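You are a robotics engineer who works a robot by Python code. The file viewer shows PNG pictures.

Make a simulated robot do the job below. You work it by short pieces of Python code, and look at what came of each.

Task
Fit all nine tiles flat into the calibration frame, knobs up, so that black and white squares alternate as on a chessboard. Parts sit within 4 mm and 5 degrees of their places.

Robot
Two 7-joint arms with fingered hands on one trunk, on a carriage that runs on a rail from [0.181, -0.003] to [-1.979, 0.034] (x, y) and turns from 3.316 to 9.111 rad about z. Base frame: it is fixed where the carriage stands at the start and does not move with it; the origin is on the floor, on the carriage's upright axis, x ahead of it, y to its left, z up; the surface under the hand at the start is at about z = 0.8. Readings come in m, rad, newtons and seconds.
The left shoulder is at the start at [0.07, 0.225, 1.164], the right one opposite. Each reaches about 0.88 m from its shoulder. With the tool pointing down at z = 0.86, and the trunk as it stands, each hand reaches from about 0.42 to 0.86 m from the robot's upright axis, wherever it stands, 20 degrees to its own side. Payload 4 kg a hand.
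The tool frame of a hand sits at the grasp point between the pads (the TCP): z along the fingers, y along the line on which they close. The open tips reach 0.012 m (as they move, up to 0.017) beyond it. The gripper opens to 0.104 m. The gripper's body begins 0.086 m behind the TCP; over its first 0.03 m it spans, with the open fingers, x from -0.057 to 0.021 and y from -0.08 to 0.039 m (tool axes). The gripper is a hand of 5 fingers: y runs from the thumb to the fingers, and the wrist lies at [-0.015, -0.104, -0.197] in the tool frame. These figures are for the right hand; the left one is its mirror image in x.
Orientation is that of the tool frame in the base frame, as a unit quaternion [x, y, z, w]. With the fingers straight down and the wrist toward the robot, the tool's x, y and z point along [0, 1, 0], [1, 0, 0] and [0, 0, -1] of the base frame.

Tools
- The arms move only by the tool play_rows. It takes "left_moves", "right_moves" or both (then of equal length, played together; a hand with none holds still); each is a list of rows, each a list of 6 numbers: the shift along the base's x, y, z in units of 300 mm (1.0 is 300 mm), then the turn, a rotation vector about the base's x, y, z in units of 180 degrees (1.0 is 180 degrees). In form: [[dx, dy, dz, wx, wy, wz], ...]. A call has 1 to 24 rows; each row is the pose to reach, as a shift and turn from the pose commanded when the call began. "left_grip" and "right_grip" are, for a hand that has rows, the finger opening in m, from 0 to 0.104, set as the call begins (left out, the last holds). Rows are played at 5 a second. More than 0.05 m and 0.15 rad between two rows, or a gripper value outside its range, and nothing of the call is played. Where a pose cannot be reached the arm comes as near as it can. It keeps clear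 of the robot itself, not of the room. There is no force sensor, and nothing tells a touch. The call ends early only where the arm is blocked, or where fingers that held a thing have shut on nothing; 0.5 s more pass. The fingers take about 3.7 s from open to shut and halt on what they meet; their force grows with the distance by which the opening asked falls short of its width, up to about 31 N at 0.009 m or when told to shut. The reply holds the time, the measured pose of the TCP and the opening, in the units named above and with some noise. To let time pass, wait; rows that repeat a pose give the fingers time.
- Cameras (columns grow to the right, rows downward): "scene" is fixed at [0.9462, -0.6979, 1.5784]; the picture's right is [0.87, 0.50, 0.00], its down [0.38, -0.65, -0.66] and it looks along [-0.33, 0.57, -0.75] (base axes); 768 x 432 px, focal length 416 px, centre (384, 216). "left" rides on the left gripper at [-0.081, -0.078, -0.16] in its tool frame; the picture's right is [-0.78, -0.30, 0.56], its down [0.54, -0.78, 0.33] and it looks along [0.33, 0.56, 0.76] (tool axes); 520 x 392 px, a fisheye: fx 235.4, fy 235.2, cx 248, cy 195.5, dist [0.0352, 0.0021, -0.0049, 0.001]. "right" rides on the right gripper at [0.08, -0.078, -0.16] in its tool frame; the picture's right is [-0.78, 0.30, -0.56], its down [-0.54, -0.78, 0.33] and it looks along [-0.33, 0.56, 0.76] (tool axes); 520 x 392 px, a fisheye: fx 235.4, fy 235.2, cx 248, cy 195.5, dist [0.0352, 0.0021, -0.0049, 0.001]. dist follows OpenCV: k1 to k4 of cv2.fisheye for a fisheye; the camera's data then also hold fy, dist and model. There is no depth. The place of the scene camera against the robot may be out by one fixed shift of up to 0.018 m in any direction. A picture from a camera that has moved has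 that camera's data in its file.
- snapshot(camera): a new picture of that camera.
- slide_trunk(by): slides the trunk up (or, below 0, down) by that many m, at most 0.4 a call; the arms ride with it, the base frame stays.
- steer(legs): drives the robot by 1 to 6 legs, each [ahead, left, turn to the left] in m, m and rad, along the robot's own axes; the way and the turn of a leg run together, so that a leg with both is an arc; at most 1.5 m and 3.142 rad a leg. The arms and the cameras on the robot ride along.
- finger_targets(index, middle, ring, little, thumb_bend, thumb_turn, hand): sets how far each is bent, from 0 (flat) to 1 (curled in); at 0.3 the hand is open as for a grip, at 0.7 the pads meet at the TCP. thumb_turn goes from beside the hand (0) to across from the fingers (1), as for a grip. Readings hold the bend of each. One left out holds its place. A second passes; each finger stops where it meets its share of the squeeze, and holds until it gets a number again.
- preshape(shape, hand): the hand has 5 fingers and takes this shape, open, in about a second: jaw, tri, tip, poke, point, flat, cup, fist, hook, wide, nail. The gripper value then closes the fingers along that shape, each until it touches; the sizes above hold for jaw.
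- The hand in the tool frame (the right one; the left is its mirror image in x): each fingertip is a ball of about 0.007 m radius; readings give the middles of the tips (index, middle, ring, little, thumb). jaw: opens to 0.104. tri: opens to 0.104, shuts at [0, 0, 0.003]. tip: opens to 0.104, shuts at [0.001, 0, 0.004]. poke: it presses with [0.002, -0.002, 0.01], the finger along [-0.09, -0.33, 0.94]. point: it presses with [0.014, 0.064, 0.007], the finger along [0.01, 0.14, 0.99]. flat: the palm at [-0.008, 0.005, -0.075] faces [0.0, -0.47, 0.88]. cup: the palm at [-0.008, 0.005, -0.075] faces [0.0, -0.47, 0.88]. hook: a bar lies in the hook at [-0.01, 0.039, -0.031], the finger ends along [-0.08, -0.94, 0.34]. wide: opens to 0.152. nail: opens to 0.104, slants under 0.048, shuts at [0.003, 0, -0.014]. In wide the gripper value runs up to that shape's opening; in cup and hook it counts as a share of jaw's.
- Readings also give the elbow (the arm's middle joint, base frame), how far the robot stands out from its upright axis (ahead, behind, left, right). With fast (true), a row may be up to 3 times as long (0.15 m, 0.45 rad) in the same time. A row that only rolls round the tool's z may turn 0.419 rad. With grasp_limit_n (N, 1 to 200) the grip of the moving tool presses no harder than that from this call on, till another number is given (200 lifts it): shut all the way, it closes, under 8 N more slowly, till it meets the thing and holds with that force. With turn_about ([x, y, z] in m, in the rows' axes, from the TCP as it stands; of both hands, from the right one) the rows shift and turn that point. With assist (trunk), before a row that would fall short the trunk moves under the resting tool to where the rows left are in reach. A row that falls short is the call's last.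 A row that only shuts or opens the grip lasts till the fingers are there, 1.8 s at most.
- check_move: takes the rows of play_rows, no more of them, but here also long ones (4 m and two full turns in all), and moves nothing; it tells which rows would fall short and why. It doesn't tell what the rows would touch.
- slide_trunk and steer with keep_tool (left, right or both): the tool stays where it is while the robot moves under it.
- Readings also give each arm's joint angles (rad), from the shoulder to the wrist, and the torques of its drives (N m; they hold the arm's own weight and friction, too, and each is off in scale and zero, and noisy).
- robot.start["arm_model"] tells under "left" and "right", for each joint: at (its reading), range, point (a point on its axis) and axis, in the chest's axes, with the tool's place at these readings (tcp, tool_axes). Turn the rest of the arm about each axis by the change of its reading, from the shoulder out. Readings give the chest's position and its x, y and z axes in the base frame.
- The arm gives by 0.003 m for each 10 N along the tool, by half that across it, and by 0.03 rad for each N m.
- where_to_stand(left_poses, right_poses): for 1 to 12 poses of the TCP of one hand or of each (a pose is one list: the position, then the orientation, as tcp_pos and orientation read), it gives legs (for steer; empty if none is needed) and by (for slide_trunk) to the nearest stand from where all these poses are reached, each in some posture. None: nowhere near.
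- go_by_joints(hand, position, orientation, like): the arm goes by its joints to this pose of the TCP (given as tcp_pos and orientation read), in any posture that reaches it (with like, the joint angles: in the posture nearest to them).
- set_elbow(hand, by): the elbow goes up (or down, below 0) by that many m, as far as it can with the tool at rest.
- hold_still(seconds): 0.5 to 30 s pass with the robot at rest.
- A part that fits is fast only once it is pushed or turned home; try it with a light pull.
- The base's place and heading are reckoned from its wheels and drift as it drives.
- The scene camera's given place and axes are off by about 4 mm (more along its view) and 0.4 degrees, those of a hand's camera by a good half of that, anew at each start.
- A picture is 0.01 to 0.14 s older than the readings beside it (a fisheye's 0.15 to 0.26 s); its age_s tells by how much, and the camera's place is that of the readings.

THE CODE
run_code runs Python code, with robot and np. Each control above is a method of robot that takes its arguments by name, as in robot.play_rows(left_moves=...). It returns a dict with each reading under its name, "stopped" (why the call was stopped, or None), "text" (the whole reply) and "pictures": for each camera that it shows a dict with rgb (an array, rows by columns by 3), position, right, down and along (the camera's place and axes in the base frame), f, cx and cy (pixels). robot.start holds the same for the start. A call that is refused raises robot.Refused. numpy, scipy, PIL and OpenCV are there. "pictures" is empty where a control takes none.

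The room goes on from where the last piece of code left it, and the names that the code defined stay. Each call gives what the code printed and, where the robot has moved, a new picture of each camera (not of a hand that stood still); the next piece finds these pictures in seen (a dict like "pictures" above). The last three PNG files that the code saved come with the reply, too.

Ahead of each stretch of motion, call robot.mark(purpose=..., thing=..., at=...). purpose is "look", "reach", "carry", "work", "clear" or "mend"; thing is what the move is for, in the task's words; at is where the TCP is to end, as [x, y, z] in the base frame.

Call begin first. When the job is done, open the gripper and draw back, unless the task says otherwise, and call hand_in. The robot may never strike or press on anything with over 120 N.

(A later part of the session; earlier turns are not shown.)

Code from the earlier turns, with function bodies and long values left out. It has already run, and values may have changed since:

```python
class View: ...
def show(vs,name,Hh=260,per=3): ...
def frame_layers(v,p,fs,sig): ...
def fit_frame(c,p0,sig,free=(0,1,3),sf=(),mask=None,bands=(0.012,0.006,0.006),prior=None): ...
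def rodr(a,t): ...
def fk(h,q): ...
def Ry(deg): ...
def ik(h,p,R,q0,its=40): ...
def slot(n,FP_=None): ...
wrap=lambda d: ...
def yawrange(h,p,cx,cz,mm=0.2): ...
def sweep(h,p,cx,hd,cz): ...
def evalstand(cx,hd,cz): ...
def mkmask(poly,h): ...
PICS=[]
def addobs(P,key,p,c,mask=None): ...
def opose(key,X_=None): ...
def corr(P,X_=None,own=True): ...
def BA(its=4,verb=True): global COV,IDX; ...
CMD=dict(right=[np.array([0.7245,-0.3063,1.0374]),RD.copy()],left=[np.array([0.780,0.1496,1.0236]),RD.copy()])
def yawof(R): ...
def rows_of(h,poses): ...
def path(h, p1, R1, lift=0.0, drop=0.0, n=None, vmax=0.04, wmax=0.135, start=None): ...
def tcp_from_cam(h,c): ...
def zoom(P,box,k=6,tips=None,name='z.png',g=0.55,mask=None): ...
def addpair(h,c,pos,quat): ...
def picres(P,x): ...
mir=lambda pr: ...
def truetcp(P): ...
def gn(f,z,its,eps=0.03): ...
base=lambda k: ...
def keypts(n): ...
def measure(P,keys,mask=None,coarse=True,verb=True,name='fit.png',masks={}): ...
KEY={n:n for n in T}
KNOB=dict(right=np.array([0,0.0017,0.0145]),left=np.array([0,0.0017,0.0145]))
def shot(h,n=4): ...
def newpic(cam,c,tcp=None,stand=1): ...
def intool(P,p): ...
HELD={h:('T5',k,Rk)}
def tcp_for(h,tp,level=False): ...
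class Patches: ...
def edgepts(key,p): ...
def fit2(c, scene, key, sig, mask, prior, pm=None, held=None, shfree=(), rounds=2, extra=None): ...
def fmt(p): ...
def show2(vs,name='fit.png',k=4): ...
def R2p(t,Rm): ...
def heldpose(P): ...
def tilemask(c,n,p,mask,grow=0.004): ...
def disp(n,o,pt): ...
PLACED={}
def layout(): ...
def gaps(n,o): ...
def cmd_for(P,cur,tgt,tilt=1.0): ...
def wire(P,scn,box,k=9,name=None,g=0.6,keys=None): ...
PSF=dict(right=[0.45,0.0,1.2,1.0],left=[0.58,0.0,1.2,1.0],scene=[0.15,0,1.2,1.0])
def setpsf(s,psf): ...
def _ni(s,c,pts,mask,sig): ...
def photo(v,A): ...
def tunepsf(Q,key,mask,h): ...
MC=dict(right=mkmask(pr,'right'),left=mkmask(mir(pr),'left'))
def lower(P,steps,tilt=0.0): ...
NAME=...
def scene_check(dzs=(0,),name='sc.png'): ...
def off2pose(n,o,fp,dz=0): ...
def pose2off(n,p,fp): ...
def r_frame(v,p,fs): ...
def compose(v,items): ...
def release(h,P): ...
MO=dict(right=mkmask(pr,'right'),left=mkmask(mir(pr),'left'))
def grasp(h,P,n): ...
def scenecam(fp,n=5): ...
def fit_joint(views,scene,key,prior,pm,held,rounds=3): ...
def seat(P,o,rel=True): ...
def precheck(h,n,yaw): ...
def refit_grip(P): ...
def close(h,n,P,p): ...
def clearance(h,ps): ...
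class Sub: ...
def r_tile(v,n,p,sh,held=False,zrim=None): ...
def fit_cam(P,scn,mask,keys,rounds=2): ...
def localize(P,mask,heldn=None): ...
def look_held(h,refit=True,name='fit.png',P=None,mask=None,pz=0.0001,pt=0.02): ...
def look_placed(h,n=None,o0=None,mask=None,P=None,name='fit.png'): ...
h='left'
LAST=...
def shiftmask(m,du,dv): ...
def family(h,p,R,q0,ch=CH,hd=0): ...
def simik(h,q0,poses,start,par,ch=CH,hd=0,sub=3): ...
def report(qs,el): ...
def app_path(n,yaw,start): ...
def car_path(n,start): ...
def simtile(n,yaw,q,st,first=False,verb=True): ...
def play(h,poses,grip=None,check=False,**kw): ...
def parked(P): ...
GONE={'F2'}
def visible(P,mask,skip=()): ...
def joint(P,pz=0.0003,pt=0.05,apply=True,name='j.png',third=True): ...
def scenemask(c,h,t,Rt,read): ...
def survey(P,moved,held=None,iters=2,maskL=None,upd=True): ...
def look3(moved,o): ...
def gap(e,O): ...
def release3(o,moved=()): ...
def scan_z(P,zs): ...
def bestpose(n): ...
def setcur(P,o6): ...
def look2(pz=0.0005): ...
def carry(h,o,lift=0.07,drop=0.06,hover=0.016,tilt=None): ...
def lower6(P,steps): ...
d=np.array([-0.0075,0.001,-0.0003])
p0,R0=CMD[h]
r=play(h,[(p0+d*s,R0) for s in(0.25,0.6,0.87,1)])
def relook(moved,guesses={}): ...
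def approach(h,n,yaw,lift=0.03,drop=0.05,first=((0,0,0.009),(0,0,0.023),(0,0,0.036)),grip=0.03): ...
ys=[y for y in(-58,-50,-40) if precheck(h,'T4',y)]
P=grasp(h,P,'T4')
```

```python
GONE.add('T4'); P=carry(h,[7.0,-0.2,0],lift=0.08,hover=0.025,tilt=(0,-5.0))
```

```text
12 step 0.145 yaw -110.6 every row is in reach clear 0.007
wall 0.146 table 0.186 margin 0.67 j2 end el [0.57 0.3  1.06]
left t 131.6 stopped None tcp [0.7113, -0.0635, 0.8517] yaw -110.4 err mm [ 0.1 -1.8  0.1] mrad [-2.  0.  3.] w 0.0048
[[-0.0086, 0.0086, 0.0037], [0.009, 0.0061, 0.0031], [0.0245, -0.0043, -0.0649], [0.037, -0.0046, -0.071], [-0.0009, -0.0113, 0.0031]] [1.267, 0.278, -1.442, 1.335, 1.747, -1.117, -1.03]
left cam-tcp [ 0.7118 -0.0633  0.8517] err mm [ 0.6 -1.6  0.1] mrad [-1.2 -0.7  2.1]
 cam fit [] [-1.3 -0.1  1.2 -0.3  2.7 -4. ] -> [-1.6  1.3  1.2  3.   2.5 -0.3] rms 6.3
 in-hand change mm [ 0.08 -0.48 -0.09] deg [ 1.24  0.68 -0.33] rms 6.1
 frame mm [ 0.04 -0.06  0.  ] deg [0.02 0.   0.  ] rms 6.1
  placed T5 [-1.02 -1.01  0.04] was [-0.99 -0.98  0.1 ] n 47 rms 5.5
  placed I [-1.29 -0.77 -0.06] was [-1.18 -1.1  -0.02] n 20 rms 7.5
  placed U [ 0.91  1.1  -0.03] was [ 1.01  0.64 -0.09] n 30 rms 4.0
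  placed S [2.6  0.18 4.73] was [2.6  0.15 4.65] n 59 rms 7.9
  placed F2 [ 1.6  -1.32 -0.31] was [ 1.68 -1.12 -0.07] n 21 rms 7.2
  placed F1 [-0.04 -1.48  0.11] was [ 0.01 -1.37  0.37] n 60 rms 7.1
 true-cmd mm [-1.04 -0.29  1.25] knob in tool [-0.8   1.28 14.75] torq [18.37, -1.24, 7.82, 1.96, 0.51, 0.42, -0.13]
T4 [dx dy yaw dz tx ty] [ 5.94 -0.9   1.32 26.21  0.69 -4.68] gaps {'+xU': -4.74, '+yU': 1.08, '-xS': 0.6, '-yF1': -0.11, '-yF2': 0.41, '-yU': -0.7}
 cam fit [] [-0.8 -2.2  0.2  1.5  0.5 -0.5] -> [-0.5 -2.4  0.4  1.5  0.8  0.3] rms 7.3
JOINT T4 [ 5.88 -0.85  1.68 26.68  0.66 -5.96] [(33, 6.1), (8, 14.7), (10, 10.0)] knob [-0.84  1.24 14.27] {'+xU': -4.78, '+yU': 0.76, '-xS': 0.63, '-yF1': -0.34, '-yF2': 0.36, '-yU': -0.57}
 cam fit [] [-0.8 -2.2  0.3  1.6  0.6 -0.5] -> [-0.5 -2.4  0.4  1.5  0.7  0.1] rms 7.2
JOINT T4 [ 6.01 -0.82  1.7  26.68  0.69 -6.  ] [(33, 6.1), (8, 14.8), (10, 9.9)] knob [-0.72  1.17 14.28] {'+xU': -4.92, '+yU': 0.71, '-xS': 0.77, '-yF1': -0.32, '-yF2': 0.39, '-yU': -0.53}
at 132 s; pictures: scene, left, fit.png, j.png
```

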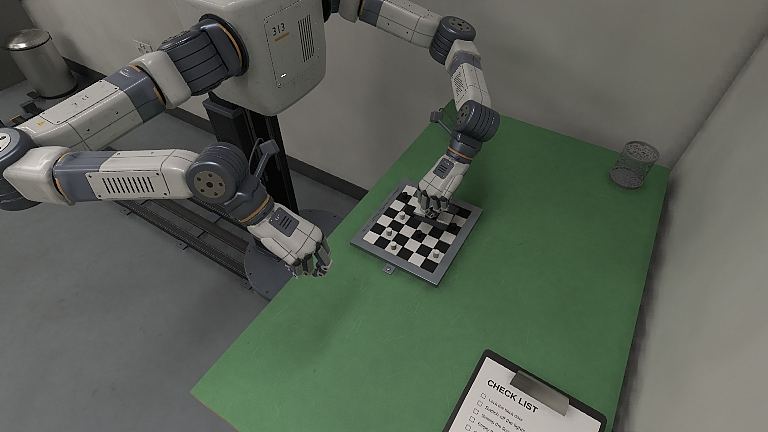

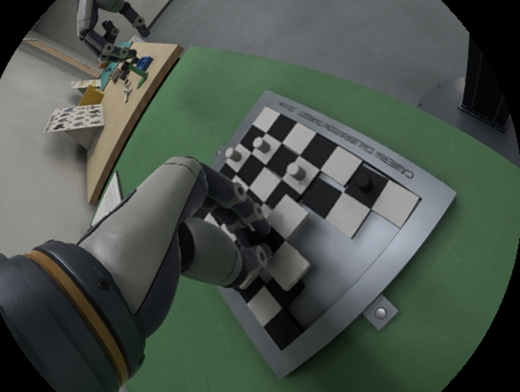

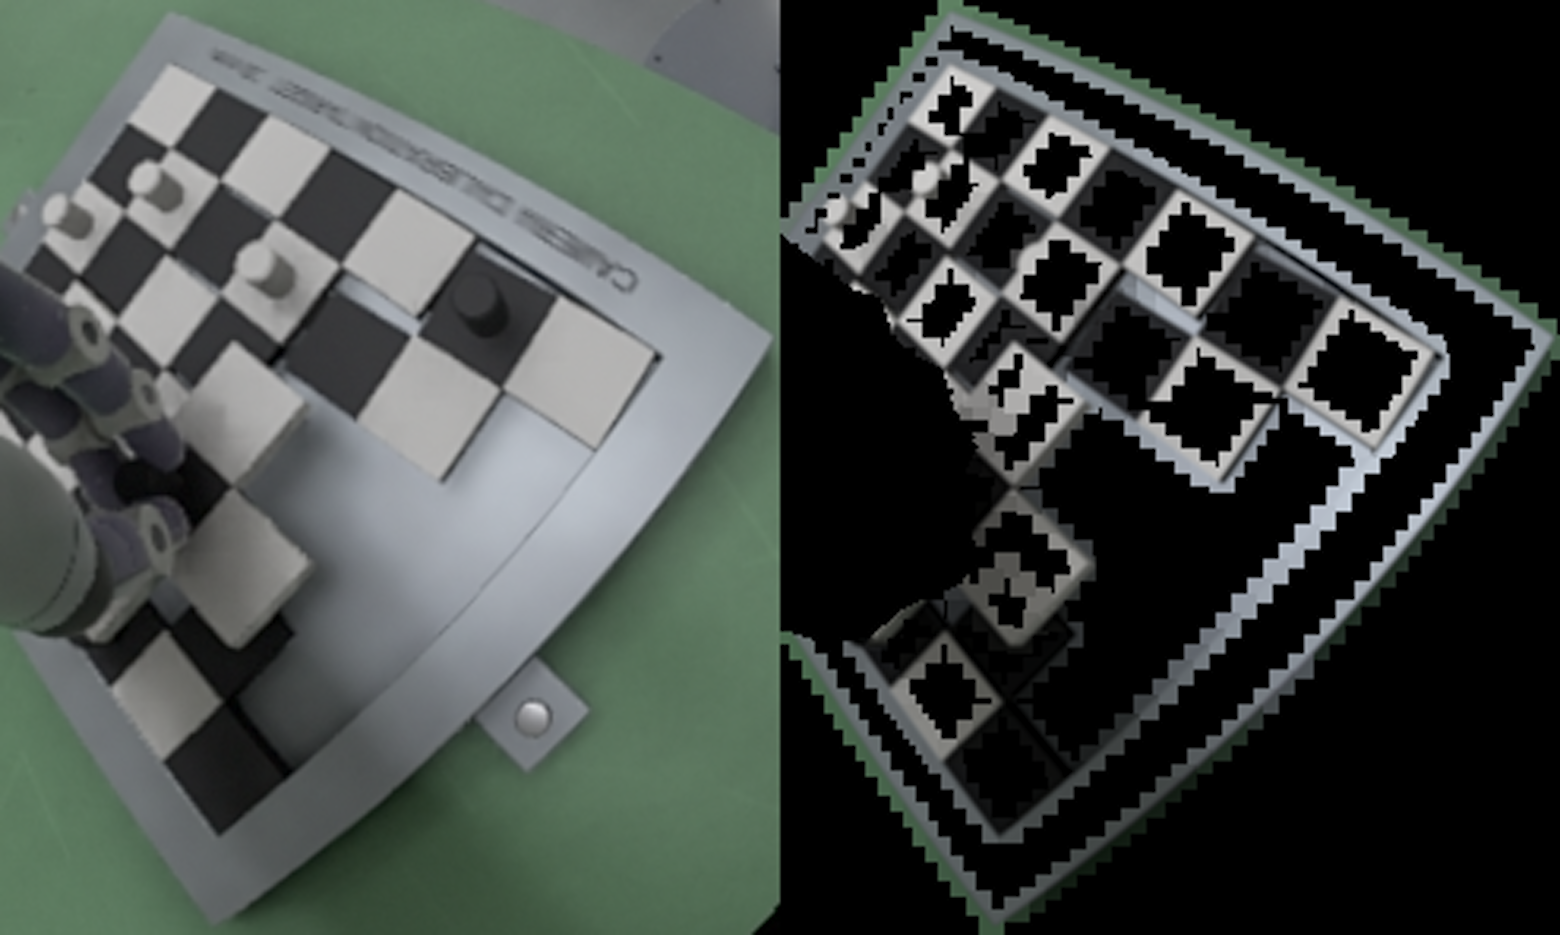

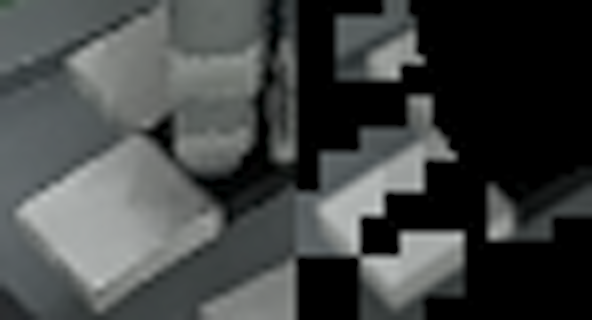

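```python
PLACED['U']=np.array([0.98,0.92,0.0]); PLACED['F1']=np.array([0,-1.43,0.15])
setcur(P,[5.95,-0.85,1.55,26.5,0.68,-5.5])
o0=P['o'].copy(); o1=np.array([6.8,0.8,0,7.6,0,-5.0])
r=lower6(P,[o0+(o1-o0)*np.array([a,a,a,b,a,a]) for a,b in[(0.4,0.12),(0.8,0.38),(1,0.65),(1,0.85),(1,0.95),(1,1)]]); P=look2()
```

```text
move mm [  1.03   1.77 -18.91] deg [-0.54  0.51 -1.57]
wall 0.165 table 0.178 margin 0.67 j2 end el [0.56 0.29 1.06]
left t 133.0 stopped None tcp [0.7126, -0.0612, 0.8345] yaw -112.1 err mm [ 0.4 -1.3  1.8] mrad [1. 3. 0.] w 0.0037
[[-0.0086, 0.0086, 0.0037], [0.0099, 0.006, 0.0037], [0.025, -0.0045, -0.0655], [0.037, -0.0046, -0.071], [-0.0009, -0.0113, 0.0031]]
left cam-tcp [ 0.7126 -0.0607  0.8342] err mm [ 0.3 -0.8  1.5] mrad [ 3.9  1.  -0.4]
 cam fit [] [-0.3  1.3  0.7 -1.9  1.7  0.3] -> [-0.6  1.4  0.3 -1.3  1.3  0.8] rms 6.5
 in-hand change mm [0.04 0.26 0.08] deg [ 0.01 -0.14  0.07] rms 5.9
 true-cmd mm [-0.21  0.68  1.77] knob in tool [-0.84  0.96 14.37] torq [18.16, -1.22, 7.48, 2.16, 0.41, 0.41, -0.08]
T4 [dx dy yaw dz tx ty] [ 7.74  2.14 -0.08  8.15 -0.02 -4.9 ] gaps {'+xU': -6.26, '+yU': -0.64, '-xS': 2.04, '-yF1': 4.03, '-yF2': 3.81, '-yU': 1.72}
 cam fit [] [-0.9 -2.1  0.3  1.4  0.6 -0.5] -> [-0.5 -2.3  0.2  2.   0.8  0.6] rms 7.3
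JOINT T4 [ 7.66  2.17 -0.05  8.4   0.04 -5.25] [(33, 6.0), (7, 17.9), (10, 10.8)] knob [-0.91  0.95 14.12] {'+xU': -6.17, '+yU': -0.68, '-xS': 1.96, '-yF1': 4.06, '-yF2': 3.84, '-yU': 1.77}
MEAN [ 7.7   2.15 -0.06  8.28  0.01 -5.07] {'+xU': -6.22, '+yU': -0.66, '-xS': 2.0, '-yF1': 4.04, '-yF2': 3.83, '-yU': 1.74}
at 133 s; pictures: scene, left
```

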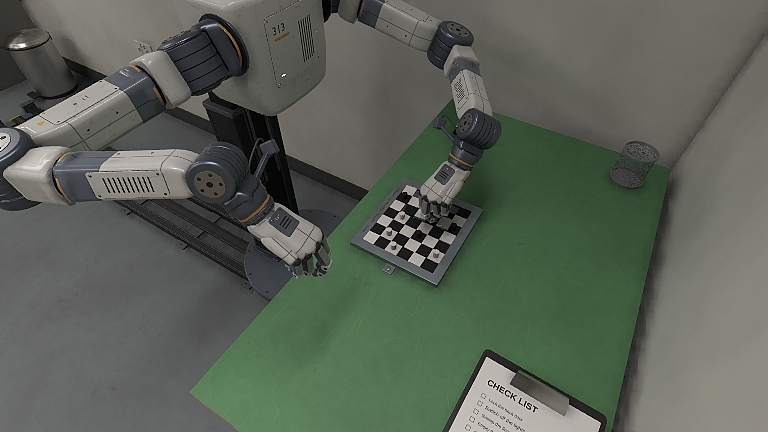

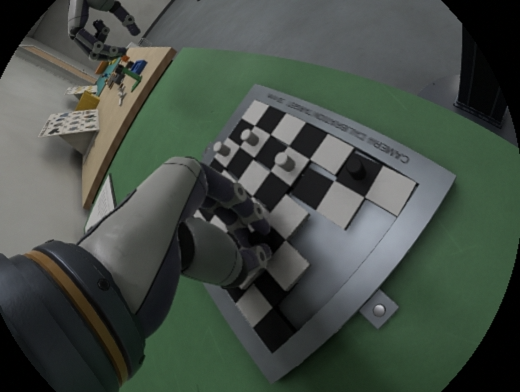

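```python
robot.mark(purpose="mend",thing=NAME['S'],at=(CMD[h][0]+[-0.01,-0.001,-0.001]).tolist())
r=lower6(P,[[x,y,0,z,0,-5.07] for x,y,z in[(6.2,1.6,7.4),(3.5,1.1,7.0),(0.8,1.0,7.0),(-1.2,1.0,7.0),(-2.3,1.0,7.0)]]); print(r['left_joint torques'])
PLACED['S']=np.array([-1.0,0.3,0]); PLACED['F1']=np.array([-0.6,-1.4,0.15])
def look4(moved):
    P=shot('left'); n=HELD['left'][0]; m=MC['left']
    for k in moved: m=tilemask(corr(P),k,off2pose(k,PLACED[k],opose('frame')),m)
    localize(P,m,n); hp=heldpose(P); sv=scenemask
    try:
        globals()['scenemask']=lambda c,*a:tilemask(c,n,hp,sv(c,*a),0.002)
        survey(P,moved,maskL=tilemask(corr(P),n,hp,MC['left'],0.002))
    finally: globals()['scenemask']=sv
    P=look_held('left',P=P,name=None,pt=0.005,refit=False); a=P['o'].copy(); joint(P,pz=0.0005,pt=0.01,name=None); setcur(P,(a+P['o'])/2); print('MEAN',P['o'].round(2),gaps(n,P['o'][:3])); zoom(P,(160,100,440,392),k=4); return P
P=look4(['S','F1'])
```

```text
move mm [-10.02  -0.97  -1.28] deg [-0.02  0.    0.06]
left t 134.2 stopped None tcp [0.7032, -0.0611, 0.8314] yaw -112.1 err mm [ 1.  -0.2 -0.1] mrad [ 0. -1. -1.] w 0.0036
[[-0.0086, 0.0086, 0.0037], [0.0099, 0.006, 0.0037], [0.025, -0.0045, -0.0655], [0.037, -0.0046, -0.071], [0.0001, -0.0105, 0.0029]]
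[17.13, -0.77, 6.93, 3.67, 0.84, -0.16, 0.06]
left cam-tcp [ 0.7012 -0.0609  0.8317] err mm [-1.  -0.   0.3] mrad [ 1.6 -0.4 -0. ]
 cam fit [] [1.2 1.  0.2 1.7 3.6 0.1] -> [ 0.8  1.3 -0.3  1.5  1.8  0.1] rms 5.9
  left [ 0.8  1.3 -0.3  1.5  1.8  0.1] 5.8
  right [-0.6 -2.5  0.7  2.3  1.7  0.7] 6.2
  left [ 0.8  1.3 -0.3  0.4  1.   0.2] 6.1
  right [-0.6 -2.5  0.3  2.5  1.1  0.7] 7.2
T5 [-0.95 -0.94  0.09] [(46, 6.5), (22, 18.0), (37, 8.0)]
I [-1.24 -1.02 -0.08] [(16, 8.9), (21, 16.5), (30, 7.3)]
U [ 0.86  1.   -0.01] [(23, 5.1), (18, 13.6), (12, 8.6)]
S [-0.94  1.21 -0.21] [(58, 6.2), (9, 15.9), (20, 8.8)]
F2 [ 1.58 -1.05  0.08] [(9, 5.7), (23, 17.8), (29, 9.0)]
L [ 0.88 -0.89 -0.23] [(19, 16.6), (26, 8.5)]
F1 [-0.32 -1.33  0.09] [(54, 6.6), (20, 18.9), (36, 9.4)]
S {'+ywall': -0.02, '-xF1': -0.2, '-xwall': 0.25, '-yF1': 2.91}
F1 {'+xF2': 2.41, '+xS': -0.2, '+yS': 2.91, '-xT5': 1.28, '-xwall': 0.86, '-yF2': 0.38, '-yT5': 0.18}
 cam fit [] [1.2 1.1 0.3 1.7 4.7 0.1] -> [ 0.8  1.2 -0.4  0.6  1.1  0.3] rms 6.1
 in-hand change mm [ 0.18  0.3  -0.  ] deg [-0.62  0.77 -0.3 ] rms 5.2
 true-cmd mm [-0.26  1.21 -0.12] knob in tool [-0.82  0.61 14.26] torq [17.13, -0.77, 6.93, 3.67, 0.84, -0.16, 0.06]
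T4 [dx dy yaw dz tx ty] [-2.07  1.76 -0.62  5.08  0.84 -5.44] gaps {'+xU': 3.01, '+yU': -0.03, '-xS': -0.56, '-yF1': 3.74, '-yF2': 3.19, '-yU': 0.83}
 cam fit [] [-1.  -2.1  0.4  1.7  0.4 -0.4] -> [-0.6 -2.2  0.2  2.4  0.6  0.6] rms 7.3
JOINT T4 [-2.03  1.78 -0.27  5.03  1.5  -5.89] [(35, 5.0), (8, 14.7), (10, 11.0)] knob [-0.8   0.57 14.32] {'+xU': 3.25, '+yU': -0.15, '-xS': -0.44, '-yF1': 3.67, '-yF2': 3.3, '-yU': 1.13}
MEAN [-2.05  1.77 -0.45  5.05  1.17 -5.66] {'+xU': 3.13, '+yU': -0.09, '-xS': -0.5, '-yF1': 3.7, '-yF2': 3.25, '-yU': 0.98}
at 134 s; pictures: scene, left, z.png
```

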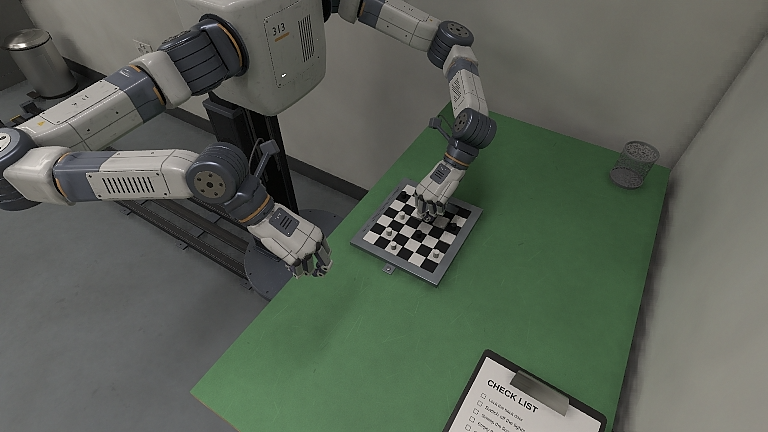

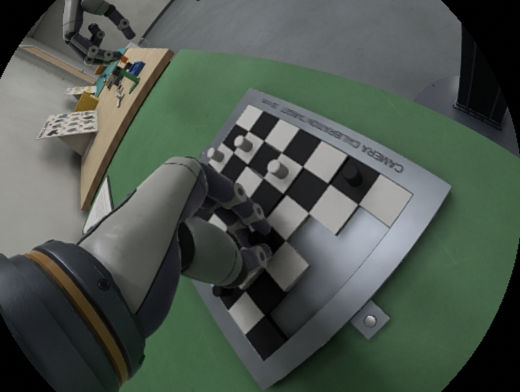

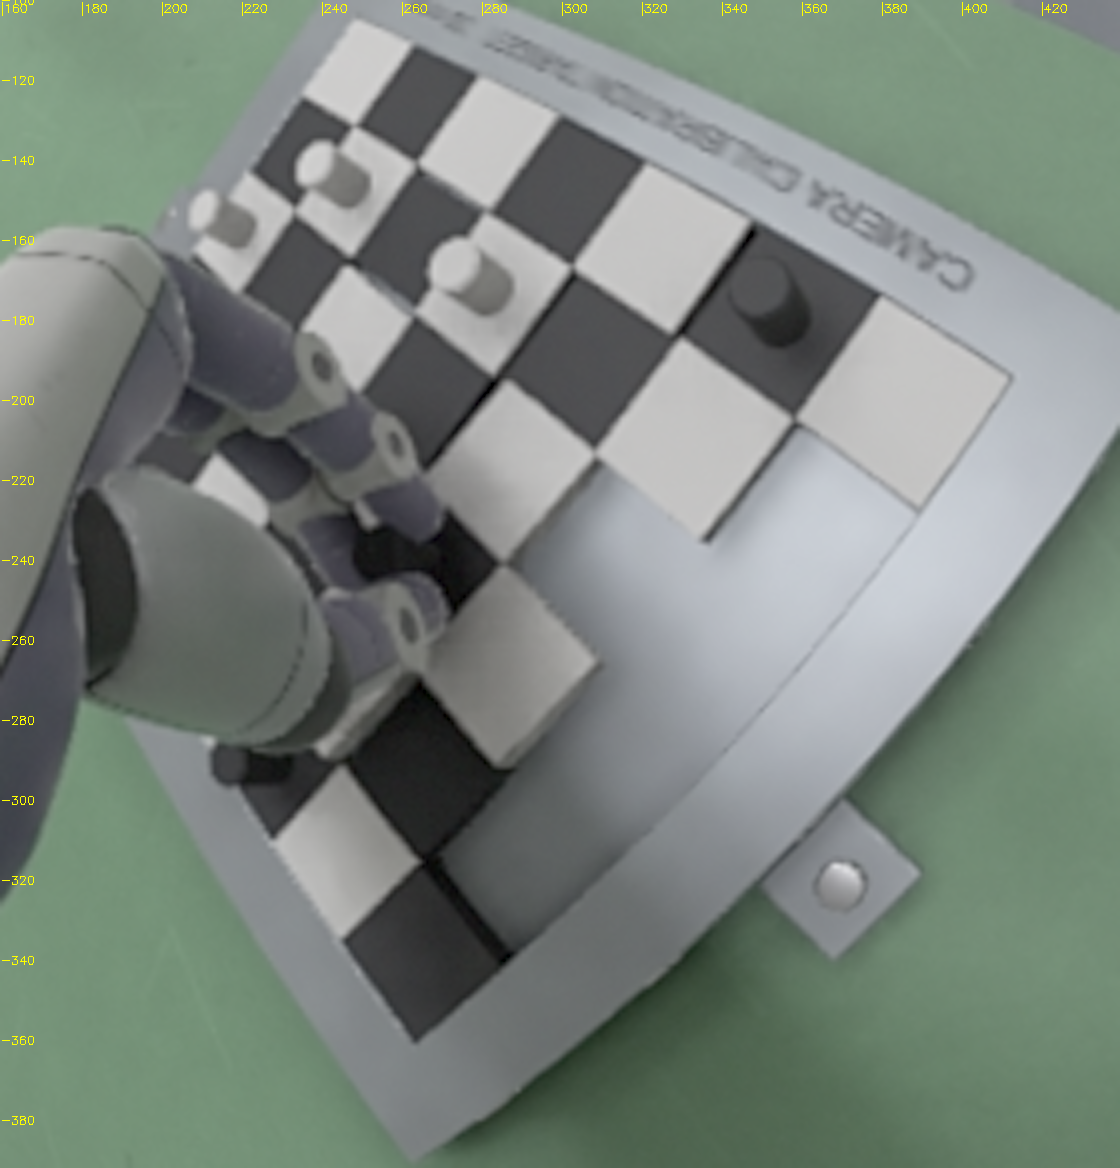

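```python
robot.mark(purpose="carry",thing=NAME['T4'],at=(CMD[h][0]+[0.002,-0.002,-0.005]).tolist())
r=lower6(P,[[-1.0,1.3,-0.2,5.6,0.6,-4.6],[-0.3,1.0,0,6.0,0.2,-3.4],[-0.2,1.0,0,6.0,0.2,-3.0]]); P=look2()
```

```text
move mm [ 2.5  -0.55  0.93] deg [-1.    2.66  0.43]
left t 135.0 stopped None tcp [0.704, -0.0624, 0.8325] yaw -111.7 err mm [-0.7 -1.   0.1] mrad [ 1.  1. -1.] w 0.0036
[[-0.0086, 0.0086, 0.0037], [0.0099, 0.006, 0.0037], [0.025, -0.0045, -0.0655], [0.037, -0.0046, -0.071], [-0.0008, -0.0109, 0.0038]]
left cam-tcp [ 0.7034 -0.0624  0.8318] err mm [-1.3 -0.9 -0.6] mrad [2.7 1.1 0.8]
 cam fit [] [ 0.7  1.4  0.3  3.4 -3.9 -0.7] -> [ -0.5   1.7  -0.1   1.5 -19.3   1.8] rms 6.6
 in-hand change mm [-0.22  0.2   0.03] deg [0.25 0.23 0.09] rms 5.5
 true-cmd mm [-1.84  0.78 -0.75] knob in tool [-1.08  0.49 14.25] torq [18.31, -1.16, 7.54, 2.99, 0.64, 0.33, -0.12]
T4 [dx dy yaw dz tx ty] [-1.74  0.8   0.38  5.36  0.62 -3.99] gaps {'+xU': 3.06, '+yU': 0.46, '-xS': -0.29, '-yF1': 2.36, '-yF2': 2.33, '-yU': 0.45}
 cam fit [] [-0.8 -2.   0.4  1.6  0.5 -0.5] -> [-0.3 -2.2  0.1  2.5  1.1  0.8] rms 7.2
JOINT T4 [-1.74  0.71  0.36  5.11  0.97 -3.86] [(34, 5.5), (8, 14.1), (11, 10.6)] knob [-1.06  0.57 14.5 ] {'+xU': 3.07, '+yU': 0.57, '-xS': -0.28, '-yF1': 2.29, '-yF2': 2.25, '-yU': 0.36}
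MEAN [-1.74  0.75  0.37  5.24  0.79 -3.92] {'+xU': 3.07, '+yU': 0.52, '-xS': -0.28, '-yF1': 2.32, '-yF2': 2.29, '-yU': 0.4}
at 135 s; pictures: scene
```

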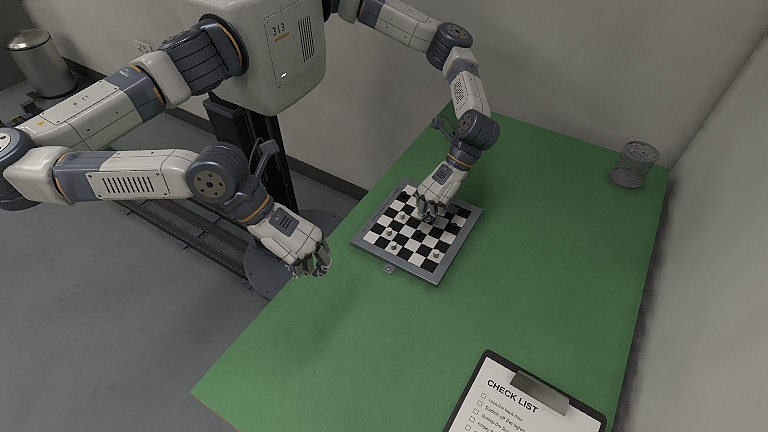

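```python
r=lower6(P,[[-1.5,0.8,0.33,4.4,0.75,-3.6],[-1.1,0.8,0.3,3.4,0.7,-2.7],[-0.7,0.8,0.3,2.6,0.6,-1.5]]); print(r['left_joint torques']); P=look2()
```

```text
move mm [ 1.65  0.08 -2.67] deg [-0.19  2.42 -0.06]
left t 135.8 stopped None tcp [0.7062, -0.0621, 0.8308] yaw -111.5 err mm [-0.2 -0.7  1.1] mrad [-2.  0.  3.] w 0.0036
[[-0.0086, 0.0086, 0.0037], [0.0099, 0.006, 0.0037], [0.025, -0.0045, -0.0655], [0.037, -0.0046, -0.071], [-0.0008, -0.0109, 0.0038]]
[18.28, -1.75, 7.83, 2.93, 0.74, 0.27, -0.14]
left cam-tcp [ 0.7053 -0.062   0.8316] err mm [-1.1 -0.6  1.8] mrad [-3.8 -0.5  3.3]
 cam fit [] [ 0.9  1.5 -0.4  4.1 -2.9 -1.5] -> [ -0.2   1.7  -0.8   4.1 -15.9   0.7] rms 6.4
 in-hand change mm [0.03 0.1  0.03] deg [ 0.05 -0.   -0.  ] rms 6.0
 true-cmd mm [-1.24  1.13  1.08] knob in tool [-1.09  0.43 14.34] torq [18.28, -1.75, 7.83, 2.93, 0.74, 0.27, -0.14]
T4 [dx dy yaw dz tx ty] [-0.09  1.19  0.44  4.42  0.39 -1.4 ] gaps {'+xU': 1.39, '+yU': 0.02, '-xS': 1.35, '-yF1': 2.71, '-yF2': 2.72, '-yU': 0.87}
 cam fit [] [-0.8 -2.1  0.3  1.6  0.5 -0.6] -> [-0.3 -2.4 -0.   3.   1.3  0.7] rms 7.6
JOINT T4 [-0.08  1.16  0.53  4.34  0.56 -1.57] [(35, 6.0), (8, 15.1), (14, 9.9)] knob [-1.07  0.45 14.42] {'+xU': 1.37, '+yU': -0.02, '-xS': 1.33, '-yF1': 2.61, '-yF2': 2.66, '-yU': 0.86}
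MEAN [-0.09  1.18  0.49  4.38  0.47 -1.48] {'+xU': 1.38, '+yU': -0.0, '-xS': 1.34, '-yF1': 2.66, '-yF2': 2.69, '-yU': 0.86}
at 136 s; pictures: scene
```

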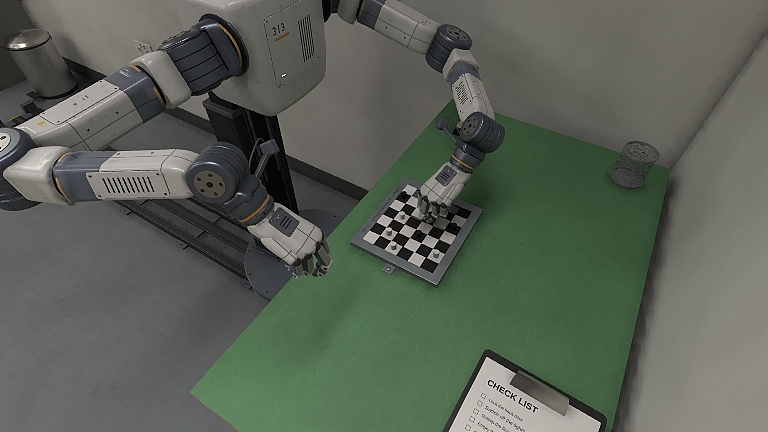

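```python
r=lower6(P,[[0,1.05,0.35,3.2,0.3,-0.9],[0.2,0.7,0.2,2.3,0.1,-0.3],[0.6,-0.8,0,2.1,0,0],[1.0,-1.9,0,2.0,0,0],[1.2,-2.0,0,1.8,0,0]]); print(r['left_joint torques'])
PLACED['U']=np.array([0.95,-0.5,0]); P=look4(['U'])
```

```text
move mm [ 1.61 -3.09 -2.62] deg [-0.47  1.49 -0.49]
left t 137.0 stopped None tcp [0.708, -0.0654, 0.8278] yaw -111.8 err mm [ 0.  -0.9  0.7] mrad [ 3. -1.  5.] w 0.0035
[[-0.0086, 0.0086, 0.0037], [0.0099, 0.006, 0.0037], [0.025, -0.0045, -0.0655], [0.037, -0.0046, -0.071], [-0.0008, -0.0109, 0.0038]]
[19.19, -1.48, 7.43, 2.68, 0.64, 0.43, -0.18]
left cam-tcp [ 0.7077 -0.0657  0.8282] err mm [-0.3 -1.2  1.1] mrad [ 2.6 -0.1  6.2]
 cam fit [] [-0.5  2.2 -0.1 -1.  -1.7 -1.3] -> [-0.6  2.5 -0.6 -1.4  0.8  0.6] rms 6.6
  left [-0.6  2.5 -0.5 -1.3  0.7  0.6] 6.5
  right [-0.5 -2.8 -0.1  3.2  0.2  0.7] 7.3
  left [-0.6  2.5 -0.5 -1.3  0.4  0.6] 6.4
  right [-0.3 -2.8 -0.1  3.3  0.6  1. ] 7.3
T5 [-0.88 -0.87  0.08] [(42, 6.4), (22, 17.5), (37, 8.2)]
I [-1.23 -1.02 -0.11] [(17, 8.0), (21, 16.7), (30, 7.5)]
U [ 0.7  -0.4   0.15] [(26, 3.9), (16, 12.5), (11, 7.7)]
S [-0.96  1.21 -0.48] [(61, 6.2), (13, 15.9), (20, 9.7)]
F2 [ 1.44 -1.26  0.32] [(9, 4.8), (23, 17.8), (28, 8.5)]
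L [ 0.87 -0.84 -0.28] [(19, 16.8), (26, 8.1)]
F1 [-0.43 -1.16  0.15] [(53, 6.3), (20, 19.5), (34, 10.0)]
U {'+xwall': 0.43, '+y#': 1.24, '-xF2': 0.02, '-yL': 0.65}
 cam fit [] [-0.6  2.2  0.  -2.8 -2.5 -1.1] -> [-0.7  2.4 -0.5 -0.8 -0.6  0.2] rms 6.0
 in-hand change mm [-0.19  0.16  0.05] deg [ 0.15  0.06 -0.06] rms 6.2
 true-cmd mm [-0.96  1.17  0.59] knob in tool [-1.32  0.36 14.34] torq [19.19, -1.48, 7.43, 2.68, 0.64, 0.43, -0.18]
T4 [dx dy yaw dz tx ty] [ 0.98 -1.67  0.27  1.41  0.13  0.85] gaps {'+xU': 0.24, '+yU': 1.57, '-xS': 2.56, '-yF1': -0.2, '-yF2': 0.14, '-yU': -0.51}
 cam fit [] [-0.8 -2.2  0.3  1.5  0.4 -0.6] -> [-0.2 -2.4  0.2  2.4  1.6  1.1] rms 7.5
JOINT T4 [ 0.89 -1.47  0.35  1.72  0.39  0.73] [(35, 6.3), (7, 14.7), (15, 10.2)] knob [-1.48  0.22 14.03] {'+xU': 0.32, '+yU': 1.31, '-xS': 2.45, '-yF1': -0.06, '-yF2': 0.34, '-yU': -0.29}
MEAN [ 0.93 -1.57  0.31  1.56  0.26  0.79] {'+xU': 0.28, '+yU': 1.44, '-xS': 2.5, '-yF1': -0.13, '-yF2': 0.25, '-yU': -0.4}
at 137 s; pictures: scene, left, z.png
```

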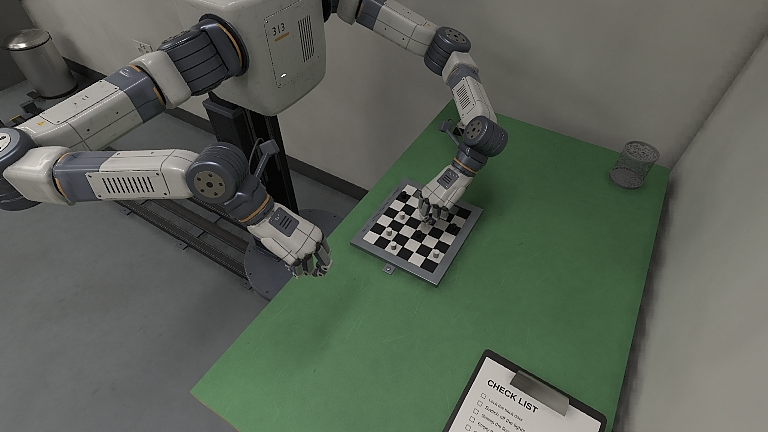

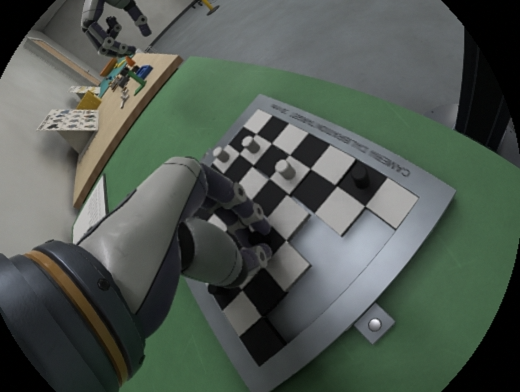

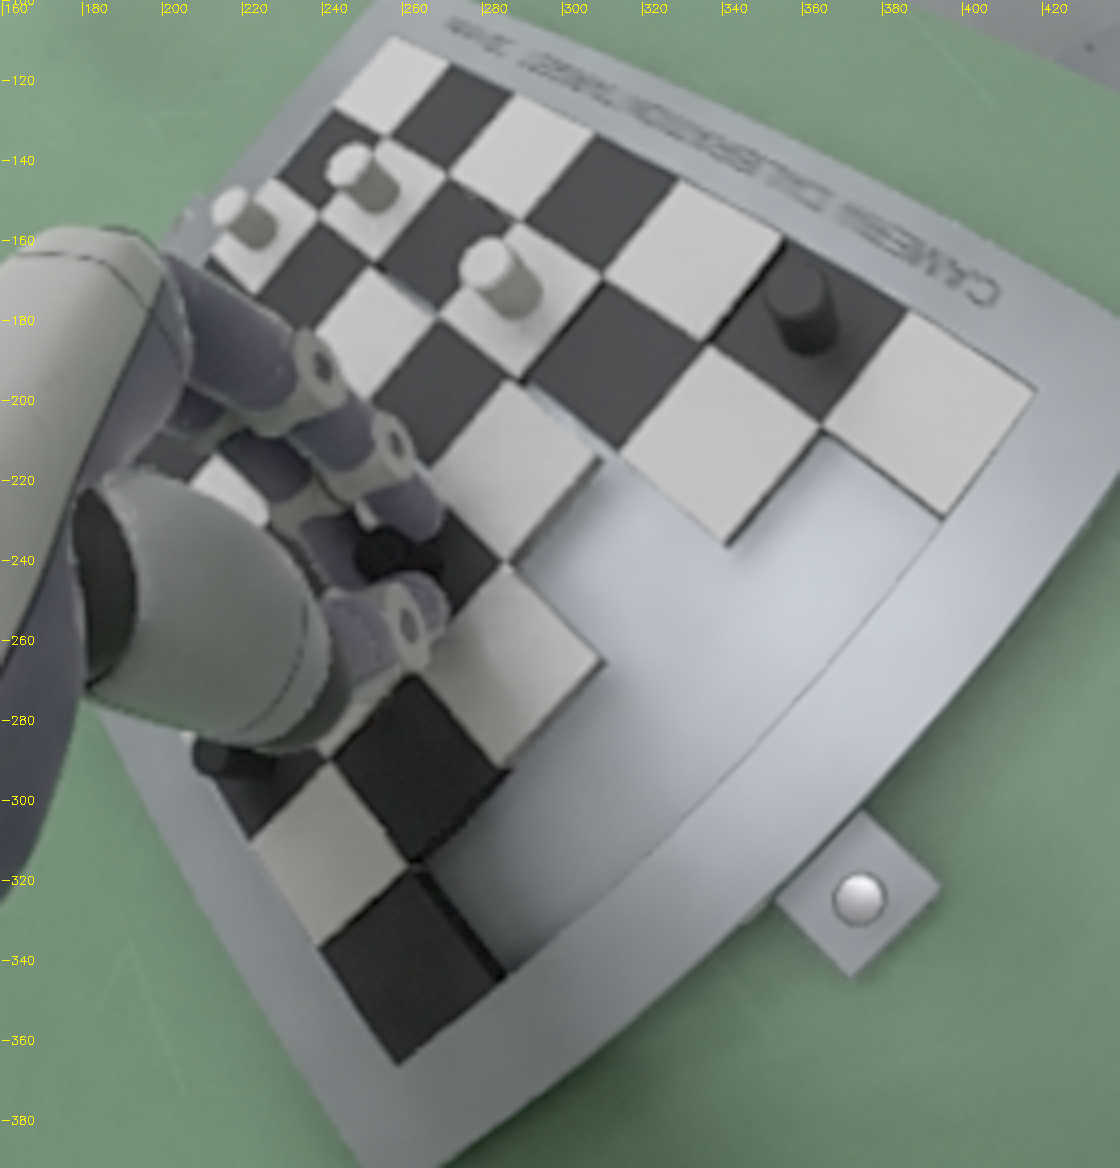

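```python
r=lower6(P,[[1.0,-1.5,0.3,0.6,0.2,0.5],[1.0,-1.5,0.3,0.0,0.1,0.4]]); print(r['left_joint torques'])
def release4(o,moved=()):
    h='left'; n=HELD[h][0]; p0,R0=CMD[h]; robot.mark(purpose="clear",thing=NAME[n],at=(p0+[0,0,0.03]).tolist())
    r=play(h,[(p0+[0,0,z*1e-3],R0) for z in(0,0.8,2.5,4,6)],grip=0.024); print(r['left_fingertips'],r['left_joint torques']); P=look_placed(h,n,o); survey(P,[n]+list(moved)); return P
P=release4([1.0,-1.5,0.3],['U']); bestpose('Y'); print(LAST['text'])
```

```text
move mm [-0.03  0.11 -1.55] deg [-0.16 -0.39 -0.01]
left t 137.5 stopped None tcp [0.707, -0.0649, 0.8264] yaw -111.9 err mm [-1.  -0.5  0.9] mrad [0. 1. 3.] w 0.0035
[[-0.0086, 0.0086, 0.0037], [0.0097, 0.0044, 0.0043], [0.025, -0.0045, -0.0655], [0.037, -0.0046, -0.071], [-0.0008, -0.0109, 0.0038]]
[18.12, -1.61, 7.27, 3.13, 0.48, 0.66, -0.15]
left t 139.6 stopped None tcp [0.709, -0.0653, 0.8322] yaw -111.9 err mm [ 1.  -0.9  0.7] mrad [-2.  1.  3.] w 0.0236
[[-0.0093, 0.0187, 0.0044], [0.008, 0.0204, 0.0043], [0.025, -0.0071, -0.0555], [0.0361, -0.008, -0.0616], [-0.0002, -0.0202, 0.003]] [18.96, -0.51, 7.45, 3.03, 0.7, 0.22, -0.06]
left cam-tcp [ 0.7083 -0.065   0.833 ] err mm [ 0.3 -0.6  1.4] mrad [-2.8  2.1  4.1]
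 cam fit [] [ 0.3  1.6 -2.2 -2.8  1.4  0.5] -> [-0.4  1.8 -3.4 -0.6 -1.1  2.5] rms 6.4
  free fit T4 [ 0.98 -1.42 -0.03  0.51 -0.15  0.31]
  placed T4 [ 1.1  -1.64  0.2 ] was [ 1.  -1.5  0.3] n 35 rms 6.3
  placed F1 [-0.45 -1.21  0.03] was [-0.43 -1.16  0.15] n 56 rms 6.6
  placed F2 [ 1.29 -1.38  0.04] was [ 1.44 -1.26  0.32] n 13 rms 4.9
  placed S [-0.92  1.2  -0.4 ] was [-0.96  1.21 -0.48] n 61 rms 5.8
  placed U [ 0.59 -0.75 -0.4 ] was [ 0.7  -0.4   0.15] n 23 rms 3.1
  placed I [-1.34 -0.97 -0.55] was [-1.23 -1.02 -0.11] n 15 rms 7.4
  placed T5 [-0.87 -0.74  0.1 ] was [-0.88 -0.87  0.08] n 41 rms 6.1
  left [-0.4  1.8 -3.3 -0.  -2.   2.2] 6.3
  right [-0.3 -2.5  0.4  2.1  1.6  1.1] 7.2
  left [-0.4  1.8 -3.3  0.  -2.2  2.1] 6.2
  right [-0.1 -2.6  0.   3.1  1.3  1.8] 7.6
T5 [-0.89 -0.81  0.03] [(41, 6.0), (22, 17.7), (37, 8.2)]
I [-1.25 -1.01 -0.05] [(15, 7.9), (21, 16.7), (30, 7.7)]
U [ 0.87 -0.97 -0.2 ] [(23, 3.4), (17, 12.6), (12, 8.8)]
S [-0.93  1.19 -0.44] [(61, 5.9), (12, 16.1), (22, 9.5)]
F2 [ 1.43 -1.43  0.22] [(13, 5.3), (23, 18.3), (29, 9.8)]
L [ 0.86 -0.86 -0.3 ] [(19, 17.1), (26, 8.5)]
F1 [-0.5  -1.27 -0.05] [(56, 6.5), (20, 19.5), (35, 10.3)]
T4 [ 1.08 -1.75  0.12] [(35, 6.3), (7, 17.2), (14, 9.9)]
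T4 {'+xU': 0.26, '+yU': 1.3, '-xS': 2.65, '-yF1': -0.01, '-yF2': 0.21, '-yU': -0.35}
U {'+xwall': 0.23, '+y#': 1.8, '+yT4': -0.35, '-xF2': -0.1, '-xT4': 0.26, '-yL': 0.37, '-yT4': 1.3}
best Y [-0.13  0.53 -0.47] {'+x#': 0.89, '+xT4': 1.8, '+ywall': 0.36, '-xS': 1.1, '-yS': 0.37, '-yT4': 2.44, '-yU': 1.39}
time_s: 139.6
left_tcp_pos: [0.709, -0.0653, 0.8322]
left_orientation: [0.981, -0.19, -0.011, 0.025]
left_width: 0.0236
left_shape: tri
left_bend: [0.6, 0.6, 0.95, 0.96, 0.61, 1.0]
left_fingertips: [[-0.0093, 0.0187, 0.0044], [0.008, 0.0204, 0.0043], [0.025, -0.0071, -0.0555], [0.0361, -0.008, -0.0616], [-0.0002, -0.0202, 0.003]]
left_joint angles: [1.201, 0.232, -1.389, 1.19, 1.84, -1.194, -1.155]
left_joint torques: [18.96, -0.51, 7.45, 3.03, 0.7, 0.22, -0.06]
left_elbow: [0.563, 0.2782, 1.0482]
right_tcp_pos: [0.6107, -0.3901, 0.9619]
right_orientation: [0.643, 0.766, 0.0, -0.001]
right_width: 0.0258
right_shape: tri
right_bend: [0.6, 0.6, 0.95, 0.96, 0.6, 1.0]
right_fingertips: [[0.0091, 0.0204, 0.0045], [-0.0075, 0.0199, 0.0034], [-0.0246, -0.0063, -0.056], [-0.0357, -0.0078, -0.0626], [-0.001, -0.0206, 0.0024]]
right_joint angles: [1.969, 1.714, -1.955, 2.234, -1.857, 1.012, -2.719]
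right_joint torques: [4.42, -4.25, 6.09, 0.1, -0.16, -0.73, -0.03]
right_elbow: [0.2255, -0.5664, 1.1481]
left joints allow a turn about the tool's z of: [1.222, -4.014]
trunk travel left (down, up): [-0.659, 0.281]
robot x, y, heading: [0.1784, -0.0035, 0.005]
stands out: [0.648, 2.38, 0.358, 0.632]
chest position: [0.1792, -0.0038, 1.164]
chest axes: [[1.0, 0.0, 0.0], [0.0, 1.0, 0.0], [0.0, 0.0, 1.0]]
at 140 s; pictures: scene, left, fit.png
```

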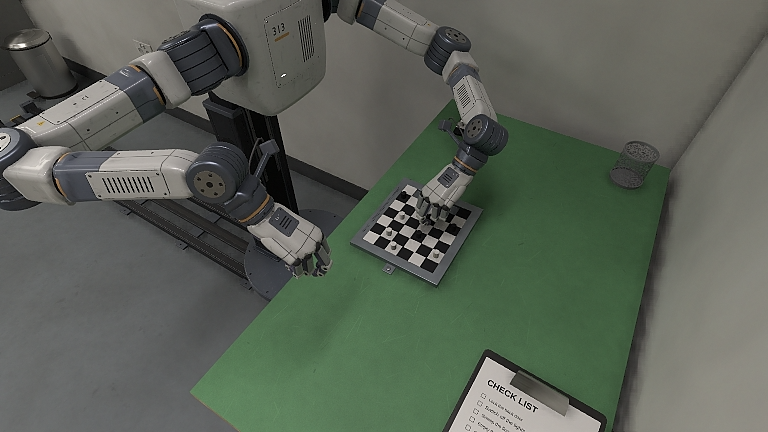

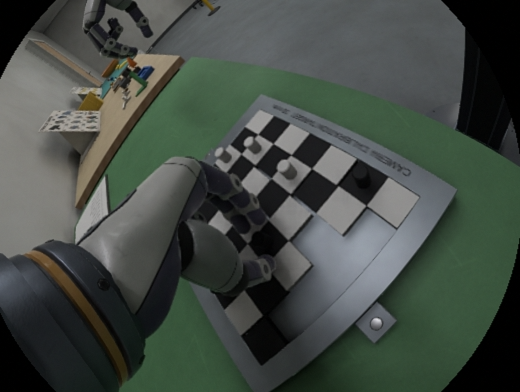

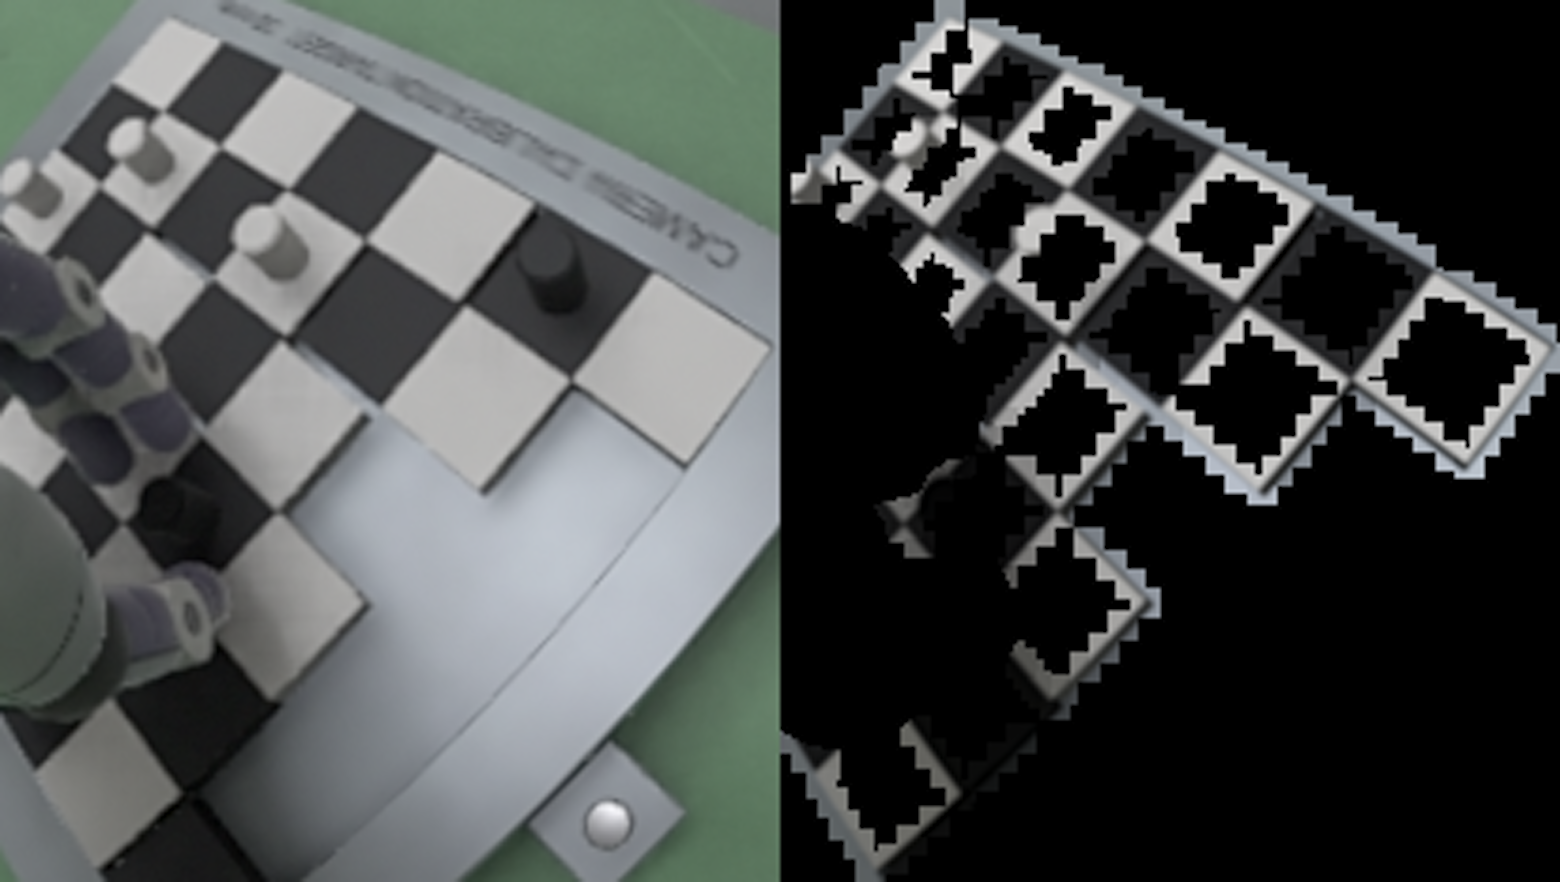

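```python
import inspect
print(CMD, opose('Y'))
```

```text
{'right': [array([ 0.61, -0.39,  0.96]), array([[-0.17364818,  0.98480775,  0.        ],
       [ 0.98480775,  0.17364818,  0.        ],
       [ 0.        ,  0.        , -1.        ]])], 'left': [array([ 0.70795071, -0.06435365,  0.83154894]), array([[ 0.92624423, -0.37574352, -0.02980651],
       [-0.37675103, -0.92531485, -0.04302441],
       [-0.01141426,  0.05108074, -0.9986293 ]])]} [0.6191627  0.33220132 0.80641334 0.09130678 0.         0.        ]
at 140 s; pictures: none, as the robot has not moved
```

```python
from PIL import Image
r=robot.snapshot(camera='scene'); Image.fromarray(r['pictures']['scene']['rgb']).resize((1536,864),Image.LANCZOS).save('s.png')
print(r['text'])
```

```text
taken
at 140 s; pictures: s.png
```

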